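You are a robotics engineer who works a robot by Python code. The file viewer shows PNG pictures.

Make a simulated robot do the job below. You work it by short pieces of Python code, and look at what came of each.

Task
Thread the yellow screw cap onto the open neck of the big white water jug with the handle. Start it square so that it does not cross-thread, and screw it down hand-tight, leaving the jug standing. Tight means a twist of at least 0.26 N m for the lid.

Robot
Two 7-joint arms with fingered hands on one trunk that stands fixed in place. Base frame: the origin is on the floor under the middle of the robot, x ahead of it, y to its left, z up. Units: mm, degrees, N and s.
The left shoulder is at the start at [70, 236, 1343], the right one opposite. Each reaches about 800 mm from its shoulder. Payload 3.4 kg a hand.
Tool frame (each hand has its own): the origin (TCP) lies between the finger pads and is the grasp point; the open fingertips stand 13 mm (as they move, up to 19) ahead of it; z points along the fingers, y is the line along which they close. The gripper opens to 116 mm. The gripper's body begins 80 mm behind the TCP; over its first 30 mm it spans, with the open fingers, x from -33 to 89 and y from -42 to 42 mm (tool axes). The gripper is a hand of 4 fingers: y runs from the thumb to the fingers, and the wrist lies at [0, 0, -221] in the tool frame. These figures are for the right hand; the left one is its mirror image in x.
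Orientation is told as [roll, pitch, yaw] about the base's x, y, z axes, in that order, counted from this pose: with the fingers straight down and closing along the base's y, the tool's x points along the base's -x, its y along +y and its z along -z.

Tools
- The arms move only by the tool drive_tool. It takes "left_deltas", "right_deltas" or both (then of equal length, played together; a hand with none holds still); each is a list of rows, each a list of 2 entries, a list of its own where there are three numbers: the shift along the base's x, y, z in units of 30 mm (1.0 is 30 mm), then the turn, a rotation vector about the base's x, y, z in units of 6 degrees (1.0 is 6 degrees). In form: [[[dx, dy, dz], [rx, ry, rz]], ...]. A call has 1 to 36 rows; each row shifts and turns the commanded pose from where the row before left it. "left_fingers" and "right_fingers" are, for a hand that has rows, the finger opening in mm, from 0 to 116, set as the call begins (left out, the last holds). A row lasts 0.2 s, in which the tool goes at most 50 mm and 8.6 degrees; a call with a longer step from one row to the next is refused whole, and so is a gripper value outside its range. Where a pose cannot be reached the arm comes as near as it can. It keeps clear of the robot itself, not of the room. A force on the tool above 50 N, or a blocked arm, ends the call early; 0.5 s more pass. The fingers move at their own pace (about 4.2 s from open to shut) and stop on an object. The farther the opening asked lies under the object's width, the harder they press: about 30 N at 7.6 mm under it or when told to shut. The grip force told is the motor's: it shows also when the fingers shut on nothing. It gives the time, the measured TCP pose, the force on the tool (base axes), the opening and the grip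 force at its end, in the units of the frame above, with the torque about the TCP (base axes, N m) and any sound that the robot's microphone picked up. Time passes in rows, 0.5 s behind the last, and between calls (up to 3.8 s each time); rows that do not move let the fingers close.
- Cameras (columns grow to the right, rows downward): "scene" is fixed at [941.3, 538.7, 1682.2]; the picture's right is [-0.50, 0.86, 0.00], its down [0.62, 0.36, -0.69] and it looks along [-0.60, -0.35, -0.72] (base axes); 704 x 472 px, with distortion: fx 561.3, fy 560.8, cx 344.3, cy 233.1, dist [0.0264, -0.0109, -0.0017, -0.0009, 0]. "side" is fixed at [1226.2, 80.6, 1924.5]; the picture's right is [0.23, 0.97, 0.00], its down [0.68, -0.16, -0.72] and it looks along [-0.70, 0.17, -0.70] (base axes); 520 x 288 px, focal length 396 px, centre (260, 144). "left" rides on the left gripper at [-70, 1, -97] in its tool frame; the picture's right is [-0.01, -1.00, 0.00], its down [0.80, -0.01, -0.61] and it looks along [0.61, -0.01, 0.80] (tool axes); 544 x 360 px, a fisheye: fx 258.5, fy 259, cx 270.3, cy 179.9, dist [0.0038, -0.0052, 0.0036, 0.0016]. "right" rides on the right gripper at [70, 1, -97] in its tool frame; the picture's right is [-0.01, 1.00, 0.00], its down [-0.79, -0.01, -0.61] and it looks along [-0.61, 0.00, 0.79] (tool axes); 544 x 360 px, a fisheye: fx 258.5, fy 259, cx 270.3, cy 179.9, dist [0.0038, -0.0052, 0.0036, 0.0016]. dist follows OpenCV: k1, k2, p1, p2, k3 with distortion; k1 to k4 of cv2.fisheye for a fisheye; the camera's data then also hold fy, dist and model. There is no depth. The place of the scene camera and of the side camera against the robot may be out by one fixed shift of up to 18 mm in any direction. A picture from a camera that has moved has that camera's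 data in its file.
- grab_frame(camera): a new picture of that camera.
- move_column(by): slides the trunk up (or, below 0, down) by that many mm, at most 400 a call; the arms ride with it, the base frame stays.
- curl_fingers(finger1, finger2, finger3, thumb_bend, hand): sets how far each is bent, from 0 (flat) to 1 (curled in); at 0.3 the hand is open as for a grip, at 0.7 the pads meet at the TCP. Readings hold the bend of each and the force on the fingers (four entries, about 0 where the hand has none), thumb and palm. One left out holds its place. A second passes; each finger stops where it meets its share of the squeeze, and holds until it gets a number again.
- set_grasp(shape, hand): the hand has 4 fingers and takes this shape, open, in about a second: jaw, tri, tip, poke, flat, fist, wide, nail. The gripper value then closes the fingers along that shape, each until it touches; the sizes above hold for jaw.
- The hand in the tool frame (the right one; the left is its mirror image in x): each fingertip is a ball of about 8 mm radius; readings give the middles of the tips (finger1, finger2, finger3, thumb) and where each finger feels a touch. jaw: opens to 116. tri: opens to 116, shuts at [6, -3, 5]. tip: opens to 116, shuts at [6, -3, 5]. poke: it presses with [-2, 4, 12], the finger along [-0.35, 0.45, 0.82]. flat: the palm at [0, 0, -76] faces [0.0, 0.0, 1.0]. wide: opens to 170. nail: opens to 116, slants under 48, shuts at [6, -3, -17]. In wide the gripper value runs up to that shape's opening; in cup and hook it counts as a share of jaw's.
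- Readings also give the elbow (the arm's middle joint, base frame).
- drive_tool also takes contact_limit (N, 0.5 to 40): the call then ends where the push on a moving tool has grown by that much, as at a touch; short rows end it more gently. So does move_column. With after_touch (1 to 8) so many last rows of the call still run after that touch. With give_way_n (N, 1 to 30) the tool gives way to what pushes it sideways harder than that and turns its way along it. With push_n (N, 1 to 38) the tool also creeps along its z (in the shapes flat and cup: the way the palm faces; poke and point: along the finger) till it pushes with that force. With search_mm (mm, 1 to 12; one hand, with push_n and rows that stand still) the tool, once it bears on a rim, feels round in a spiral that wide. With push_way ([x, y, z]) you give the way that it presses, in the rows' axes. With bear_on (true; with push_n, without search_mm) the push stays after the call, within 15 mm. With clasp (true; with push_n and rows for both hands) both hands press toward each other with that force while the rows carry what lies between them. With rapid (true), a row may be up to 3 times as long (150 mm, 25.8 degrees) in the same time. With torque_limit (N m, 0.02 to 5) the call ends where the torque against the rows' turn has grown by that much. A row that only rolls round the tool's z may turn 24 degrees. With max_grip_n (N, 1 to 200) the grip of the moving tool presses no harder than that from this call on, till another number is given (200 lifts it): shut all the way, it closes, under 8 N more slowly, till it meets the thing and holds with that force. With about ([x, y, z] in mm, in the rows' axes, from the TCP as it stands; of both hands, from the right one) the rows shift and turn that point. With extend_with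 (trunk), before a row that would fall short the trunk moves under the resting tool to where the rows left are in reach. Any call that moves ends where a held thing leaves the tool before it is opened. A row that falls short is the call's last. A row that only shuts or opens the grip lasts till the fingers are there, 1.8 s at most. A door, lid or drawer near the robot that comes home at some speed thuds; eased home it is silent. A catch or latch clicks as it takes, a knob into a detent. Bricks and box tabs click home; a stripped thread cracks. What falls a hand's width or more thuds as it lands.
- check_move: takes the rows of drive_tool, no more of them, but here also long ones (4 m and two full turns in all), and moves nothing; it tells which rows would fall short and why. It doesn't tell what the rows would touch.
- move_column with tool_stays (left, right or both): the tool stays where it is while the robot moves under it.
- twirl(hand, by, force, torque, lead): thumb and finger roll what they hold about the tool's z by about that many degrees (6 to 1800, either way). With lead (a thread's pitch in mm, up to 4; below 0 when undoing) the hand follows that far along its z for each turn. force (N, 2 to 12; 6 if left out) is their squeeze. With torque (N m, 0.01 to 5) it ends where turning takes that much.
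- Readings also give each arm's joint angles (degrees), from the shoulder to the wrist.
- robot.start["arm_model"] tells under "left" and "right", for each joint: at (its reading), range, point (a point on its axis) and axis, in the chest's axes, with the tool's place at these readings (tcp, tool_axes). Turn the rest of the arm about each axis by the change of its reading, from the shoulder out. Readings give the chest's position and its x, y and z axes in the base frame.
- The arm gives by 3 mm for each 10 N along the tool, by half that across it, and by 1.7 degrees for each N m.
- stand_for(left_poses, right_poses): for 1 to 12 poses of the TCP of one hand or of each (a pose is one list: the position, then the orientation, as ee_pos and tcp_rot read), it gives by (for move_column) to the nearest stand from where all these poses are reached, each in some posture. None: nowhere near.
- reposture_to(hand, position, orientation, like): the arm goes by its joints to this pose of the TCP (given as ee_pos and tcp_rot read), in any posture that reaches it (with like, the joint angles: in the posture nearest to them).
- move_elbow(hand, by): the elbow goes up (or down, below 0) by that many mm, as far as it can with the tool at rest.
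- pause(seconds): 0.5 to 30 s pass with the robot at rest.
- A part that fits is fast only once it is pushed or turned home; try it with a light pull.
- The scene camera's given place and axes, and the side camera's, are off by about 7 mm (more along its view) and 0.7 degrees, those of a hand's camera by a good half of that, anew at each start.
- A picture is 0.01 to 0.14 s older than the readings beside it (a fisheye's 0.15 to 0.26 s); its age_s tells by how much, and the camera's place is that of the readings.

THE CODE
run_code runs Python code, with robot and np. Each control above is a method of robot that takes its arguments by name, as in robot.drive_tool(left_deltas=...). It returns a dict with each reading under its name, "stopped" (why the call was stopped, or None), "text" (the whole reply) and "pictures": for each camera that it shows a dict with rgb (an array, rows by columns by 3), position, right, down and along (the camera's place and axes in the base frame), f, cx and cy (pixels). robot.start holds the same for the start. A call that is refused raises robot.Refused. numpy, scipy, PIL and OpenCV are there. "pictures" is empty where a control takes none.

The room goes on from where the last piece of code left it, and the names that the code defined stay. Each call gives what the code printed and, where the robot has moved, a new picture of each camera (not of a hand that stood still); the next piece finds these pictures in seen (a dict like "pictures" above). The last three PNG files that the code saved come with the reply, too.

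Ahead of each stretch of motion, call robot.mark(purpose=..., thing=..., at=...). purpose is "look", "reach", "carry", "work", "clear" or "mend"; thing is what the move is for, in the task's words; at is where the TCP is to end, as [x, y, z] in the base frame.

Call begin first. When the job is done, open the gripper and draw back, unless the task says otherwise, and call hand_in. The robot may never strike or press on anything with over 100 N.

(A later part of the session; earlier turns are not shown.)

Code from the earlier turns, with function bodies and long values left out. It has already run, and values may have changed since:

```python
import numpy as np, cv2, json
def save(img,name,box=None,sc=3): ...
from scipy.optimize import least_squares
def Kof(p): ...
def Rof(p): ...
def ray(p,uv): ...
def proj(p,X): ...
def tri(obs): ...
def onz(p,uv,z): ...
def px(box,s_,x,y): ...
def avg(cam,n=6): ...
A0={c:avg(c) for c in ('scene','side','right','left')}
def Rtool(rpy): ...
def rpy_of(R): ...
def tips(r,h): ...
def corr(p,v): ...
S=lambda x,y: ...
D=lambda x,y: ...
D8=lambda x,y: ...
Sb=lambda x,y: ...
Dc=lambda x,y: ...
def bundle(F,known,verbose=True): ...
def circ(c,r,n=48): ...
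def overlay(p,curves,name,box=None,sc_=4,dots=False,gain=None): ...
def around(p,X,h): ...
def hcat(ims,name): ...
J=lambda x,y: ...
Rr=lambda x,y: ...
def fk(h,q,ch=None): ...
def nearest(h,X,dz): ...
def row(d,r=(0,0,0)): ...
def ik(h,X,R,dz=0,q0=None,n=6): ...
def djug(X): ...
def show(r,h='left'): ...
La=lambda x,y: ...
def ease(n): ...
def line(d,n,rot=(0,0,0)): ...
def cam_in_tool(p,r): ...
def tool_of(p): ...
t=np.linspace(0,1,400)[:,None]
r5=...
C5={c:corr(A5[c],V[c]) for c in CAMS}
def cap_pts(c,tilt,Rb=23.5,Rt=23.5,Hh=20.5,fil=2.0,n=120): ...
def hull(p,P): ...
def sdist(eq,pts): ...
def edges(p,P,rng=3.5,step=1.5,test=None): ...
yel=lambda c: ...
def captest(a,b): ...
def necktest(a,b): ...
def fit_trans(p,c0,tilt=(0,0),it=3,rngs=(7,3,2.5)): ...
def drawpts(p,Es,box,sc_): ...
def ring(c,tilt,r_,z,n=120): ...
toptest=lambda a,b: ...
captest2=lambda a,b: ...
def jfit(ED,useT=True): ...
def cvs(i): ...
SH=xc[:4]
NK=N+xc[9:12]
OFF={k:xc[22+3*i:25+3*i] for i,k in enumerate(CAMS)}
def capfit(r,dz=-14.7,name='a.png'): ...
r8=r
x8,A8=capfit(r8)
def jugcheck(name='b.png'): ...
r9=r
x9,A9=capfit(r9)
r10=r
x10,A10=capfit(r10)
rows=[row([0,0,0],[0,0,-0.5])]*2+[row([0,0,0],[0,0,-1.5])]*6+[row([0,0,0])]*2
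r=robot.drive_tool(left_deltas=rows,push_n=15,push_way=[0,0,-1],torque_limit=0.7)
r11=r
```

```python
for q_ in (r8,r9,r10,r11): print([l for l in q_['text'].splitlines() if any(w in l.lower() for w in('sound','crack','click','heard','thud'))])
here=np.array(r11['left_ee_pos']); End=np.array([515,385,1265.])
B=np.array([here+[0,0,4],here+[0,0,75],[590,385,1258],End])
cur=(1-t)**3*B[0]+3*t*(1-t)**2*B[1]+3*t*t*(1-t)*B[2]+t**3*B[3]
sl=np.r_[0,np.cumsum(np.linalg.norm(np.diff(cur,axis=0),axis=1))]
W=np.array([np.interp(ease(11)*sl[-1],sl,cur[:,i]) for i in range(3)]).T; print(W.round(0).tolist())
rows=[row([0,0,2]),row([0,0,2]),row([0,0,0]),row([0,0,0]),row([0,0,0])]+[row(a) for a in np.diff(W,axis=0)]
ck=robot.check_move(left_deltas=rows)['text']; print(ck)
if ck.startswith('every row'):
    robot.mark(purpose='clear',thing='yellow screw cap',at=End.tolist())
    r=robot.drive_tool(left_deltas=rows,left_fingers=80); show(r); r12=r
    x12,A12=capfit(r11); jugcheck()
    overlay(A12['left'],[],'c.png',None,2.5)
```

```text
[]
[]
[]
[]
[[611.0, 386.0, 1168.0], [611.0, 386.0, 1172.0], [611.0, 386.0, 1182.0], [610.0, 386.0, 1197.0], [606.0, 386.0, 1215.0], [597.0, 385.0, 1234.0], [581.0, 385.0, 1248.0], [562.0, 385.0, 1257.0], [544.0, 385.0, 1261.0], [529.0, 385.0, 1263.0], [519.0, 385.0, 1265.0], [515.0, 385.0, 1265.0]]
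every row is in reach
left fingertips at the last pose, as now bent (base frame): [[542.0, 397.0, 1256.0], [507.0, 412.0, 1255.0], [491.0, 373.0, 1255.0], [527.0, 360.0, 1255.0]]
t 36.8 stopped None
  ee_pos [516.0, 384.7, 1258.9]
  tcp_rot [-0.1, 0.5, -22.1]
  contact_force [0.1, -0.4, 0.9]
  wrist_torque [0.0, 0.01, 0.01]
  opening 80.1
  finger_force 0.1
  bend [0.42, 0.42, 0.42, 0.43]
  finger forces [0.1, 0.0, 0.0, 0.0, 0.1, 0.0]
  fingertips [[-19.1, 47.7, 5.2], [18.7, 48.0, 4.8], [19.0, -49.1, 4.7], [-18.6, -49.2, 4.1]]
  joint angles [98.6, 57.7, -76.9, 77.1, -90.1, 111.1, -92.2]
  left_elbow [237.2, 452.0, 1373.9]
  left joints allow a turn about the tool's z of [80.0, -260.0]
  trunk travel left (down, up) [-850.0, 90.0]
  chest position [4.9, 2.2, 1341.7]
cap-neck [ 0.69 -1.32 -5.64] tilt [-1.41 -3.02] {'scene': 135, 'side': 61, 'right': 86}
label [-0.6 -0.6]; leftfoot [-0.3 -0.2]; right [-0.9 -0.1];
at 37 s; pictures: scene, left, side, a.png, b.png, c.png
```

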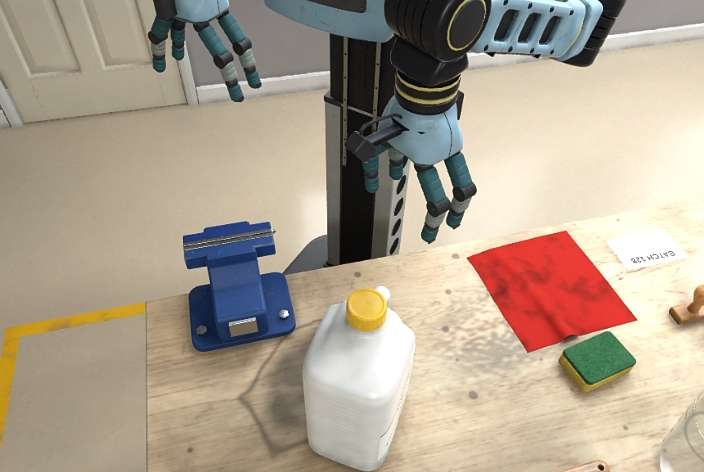

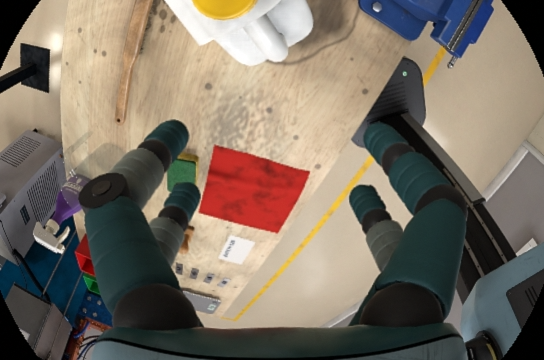

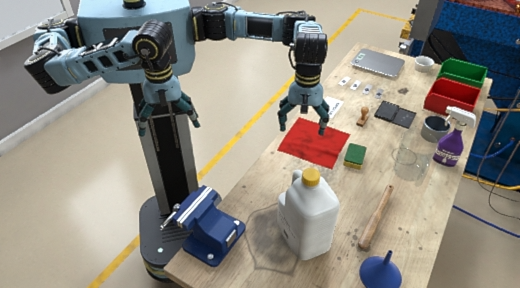

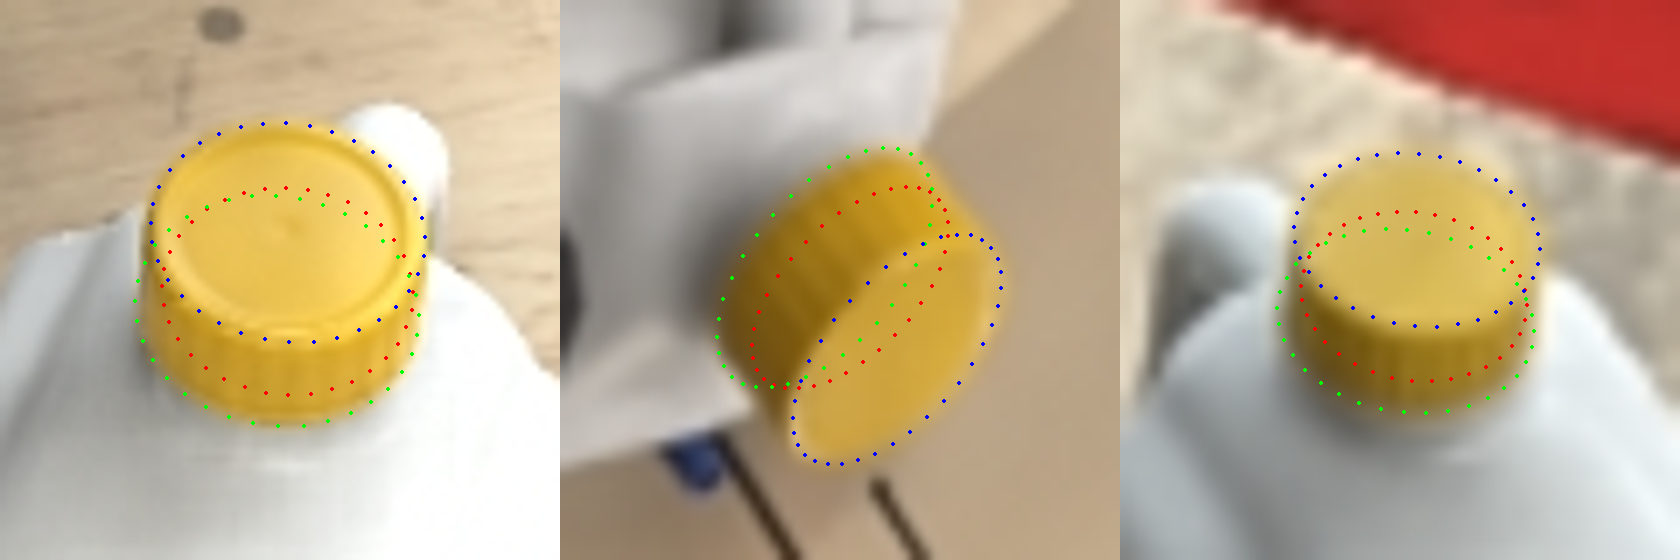

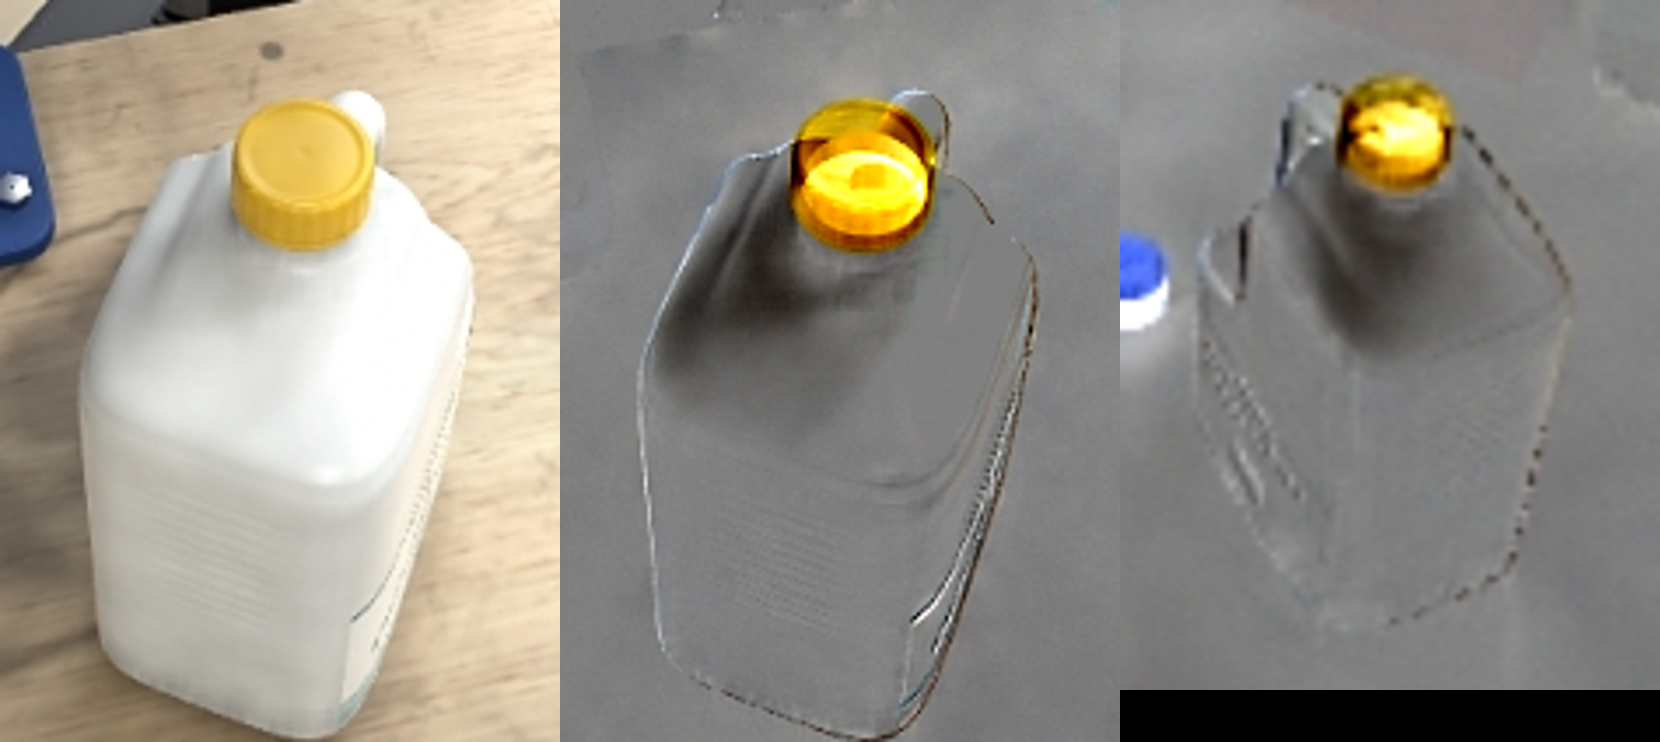

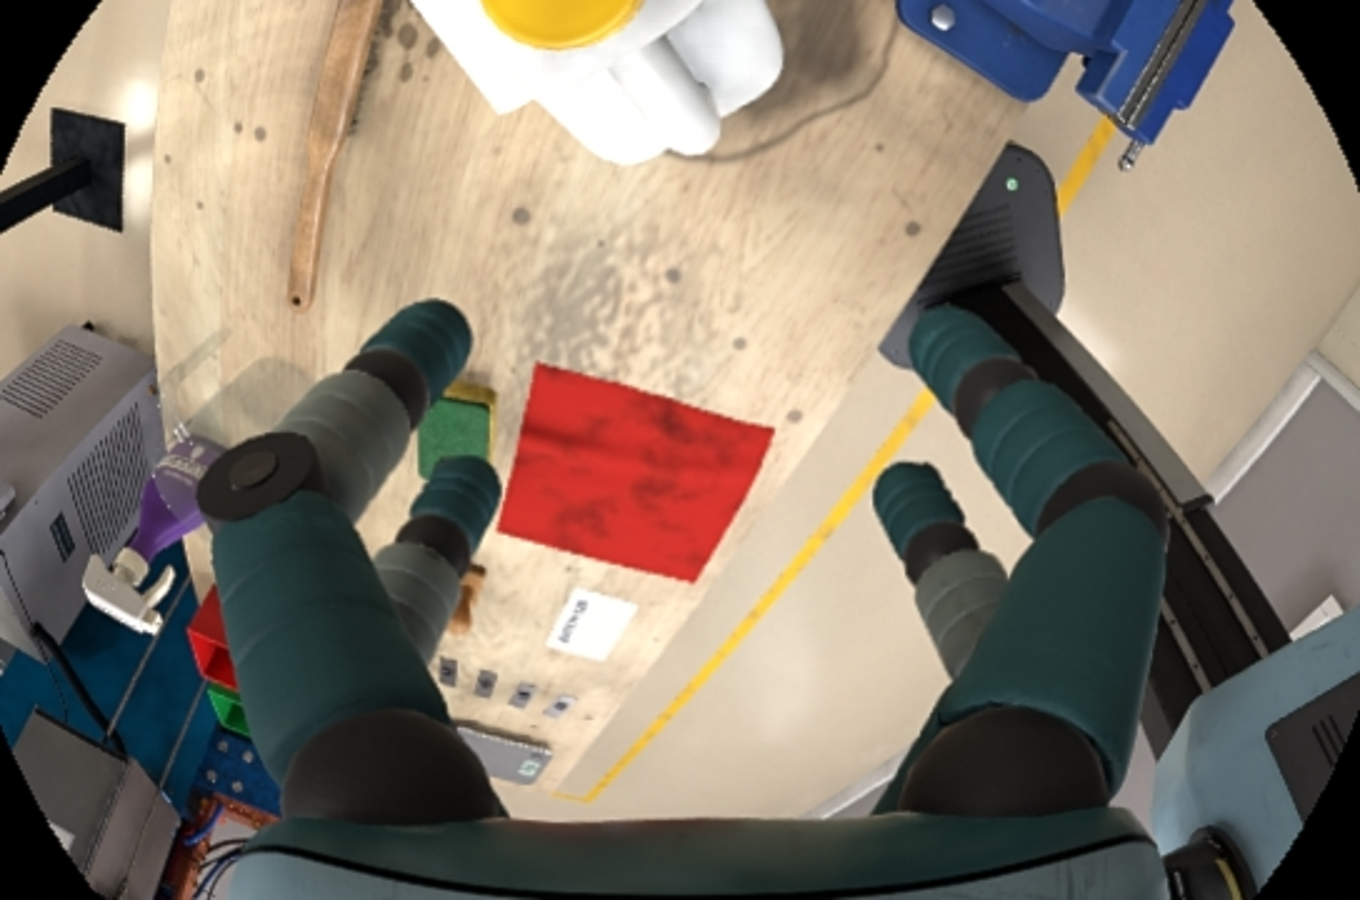

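```python
def fitone(views,c,free_shape=False,per_cam=False):
    x=np.r_[c,0,0,SH,np.zeros(3*len(views))]
    for rg in(4,2,1.5):
        E=[edges(p,cap_pts(x[:3]+o+x[9+3*i:12+3*i],x[3:5],*x[5:9]),min(rg,mr),1.0,captest) for i,(p,o,mr) in enumerate(views)]
        def res(x):
            r=[(x[:3]-c)/5,x[3:5]/5,(x[5:9]-SH)/(1 if free_shape else .01),x[9:]/(1 if per_cam else .01)]
            for i,(p,o,mr) in enumerate(views): r.append(sdist(hull(p,cap_pts(x[:3]+o+x[9+3*i:12+3*i],x[3:5],*x[5:9]))[1],E[i])/.4)
            return np.concatenate(r)
        def jac(x):
            f=res(x); return np.array([(res(x+np.eye(len(x))[i]*.02)-f)/.02 for i in range(len(x))]).T
        o_=least_squares(res,x,jac,loss='cauchy',f_scale=1.2,max_nfev=30); x=o_.x
    sd_=np.sqrt(np.diag(np.linalg.inv(o_.jac.T@o_.jac)))
    return (x[:3]-NK).round(1),x[3:5].round(1),sd_[3:5].round(1),x[5:9].round(1)
for nm,A,rr in(('hover',C5,r5),('seated',A8,r8),('120',A9,r9),('258',A10,r10)):
    print(nm,fitone([(A['left'],OFF['left'],5)],np.array(rr['left_ee_pos'])+[0.5,0,-14.3]))
print('final',fitone([(A12[k],OFF[k],2) for k in('scene','side','right')],NK+[-.5,-1,-6],True,True))
cl_=NK+[-0.3,-1.0,-6.1]
cv=lambda k:[[cl_],ring(cl_+OFF[k],(0,0),SH[0],0,36),ring(cl_+OFF[k],(0,0),SH[1]-.3*SH[3],SH[2]-.3*SH[3],36),ring(cl_+OFF[k],(0,0),19,SH[2]-.5,36)]
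hcat([overlay(A12[k],cv(k),None,around(A12[k],NK+[0,0,4],h),290/h,True) for k,h in(('scene',30),('right',20),('side',14))],'a.png')
hcat([overlay(A['left'],[],None,(205,100,345,235),4.2) for A in(A8,A9,A10)],'b.png')
```

```text
hover (array([ 1.8, -1.3, 20.8]), array([-3.1,  1.3]), array([0.5, 0.4]), array([23.7, 22.9, 21.7,  1.9]))
seated (array([-0.6, -0.2, -2.8]), array([-1.1,  0.4]), array([0.8, 0.4]), array([23.7, 22.9, 20.9,  1.9]))
120 (array([-2. , -0. , -5.4]), array([1.6, 1.2]), array([0.6, 0.5]), array([23.4, 22.9, 21.7,  1.9]))
258 (array([ 0.7,  1. , -6.2]), array([-0.7, -1.8]), array([0.4, 0.7]), array([23.3, 22.9, 21.7,  1.9]))
final (array([ 1. , -0.9, -5.7]), array([-0.4, -2.9]), array([0.6, 0.6]), array([23.2, 23.3, 20.6,  1.1]))
at 37 s; pictures: a.png, b.png
```

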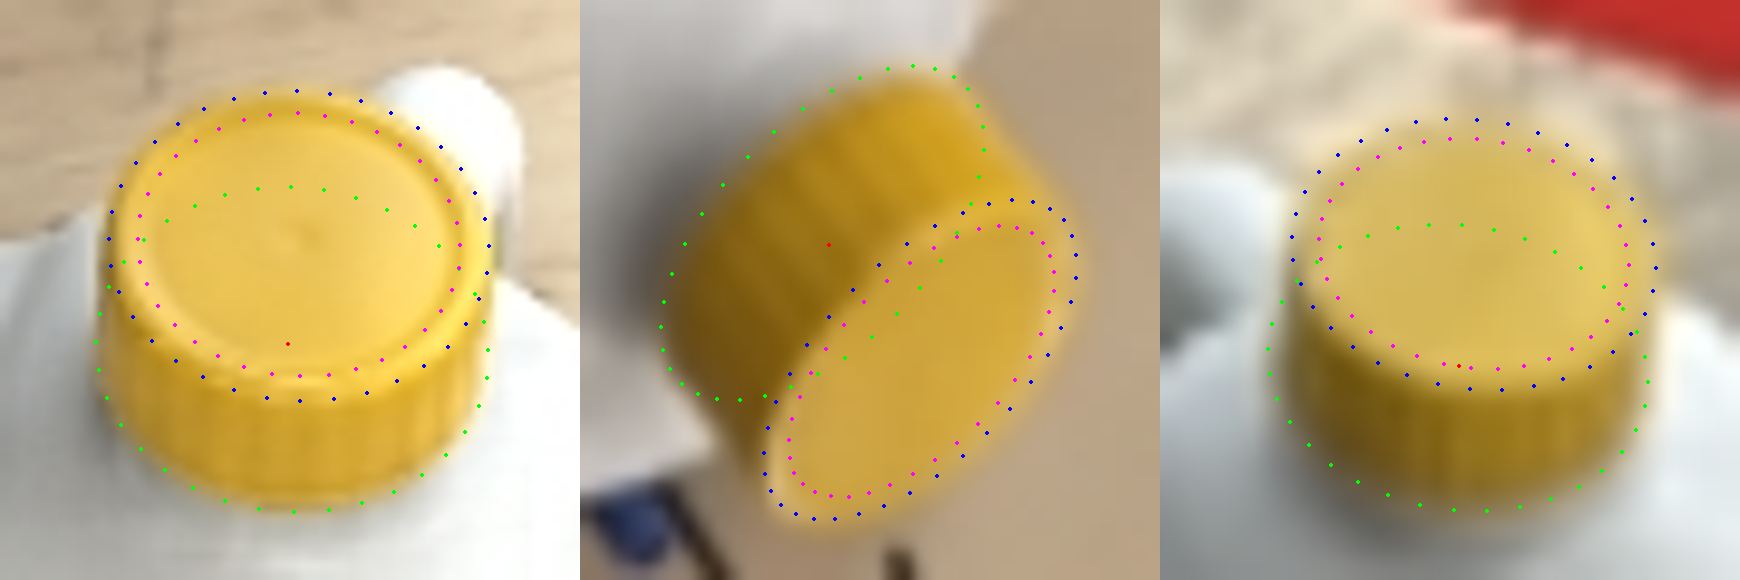

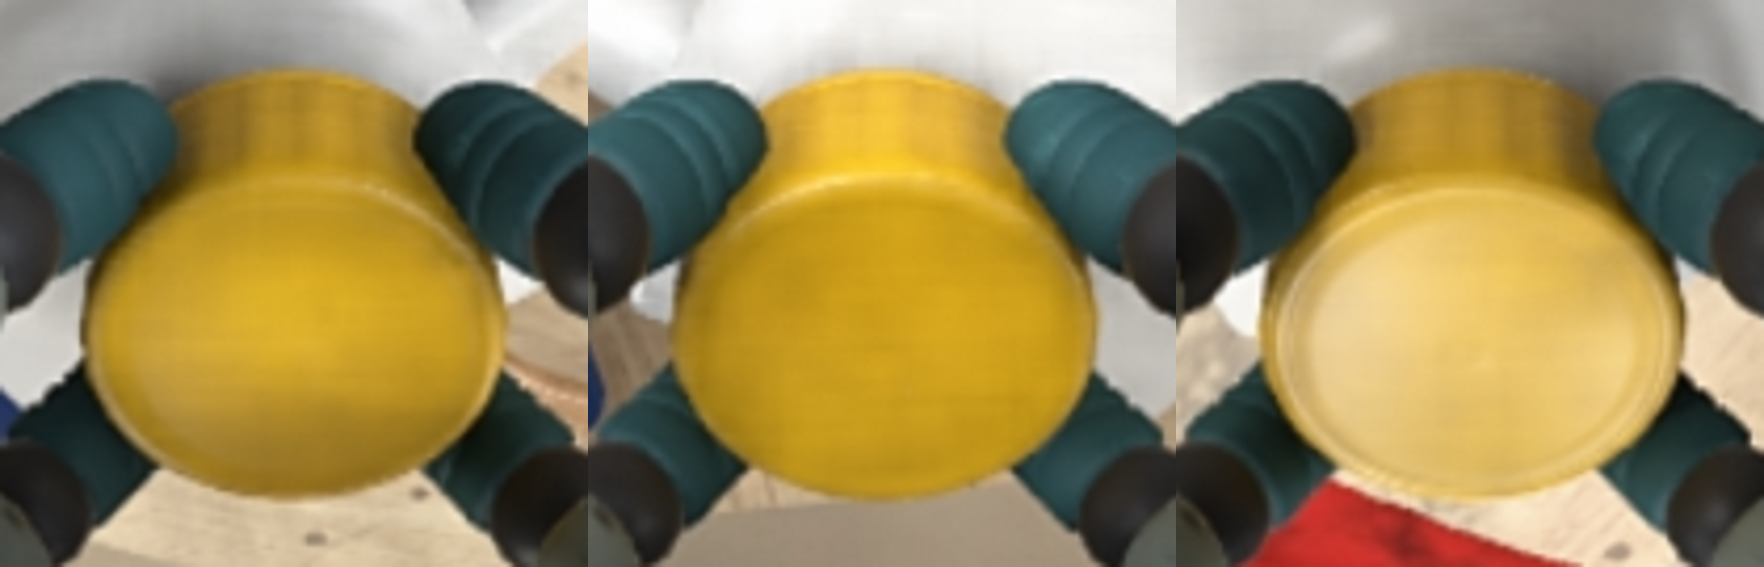

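Request:
hand_in()

```text
Handed in.
```

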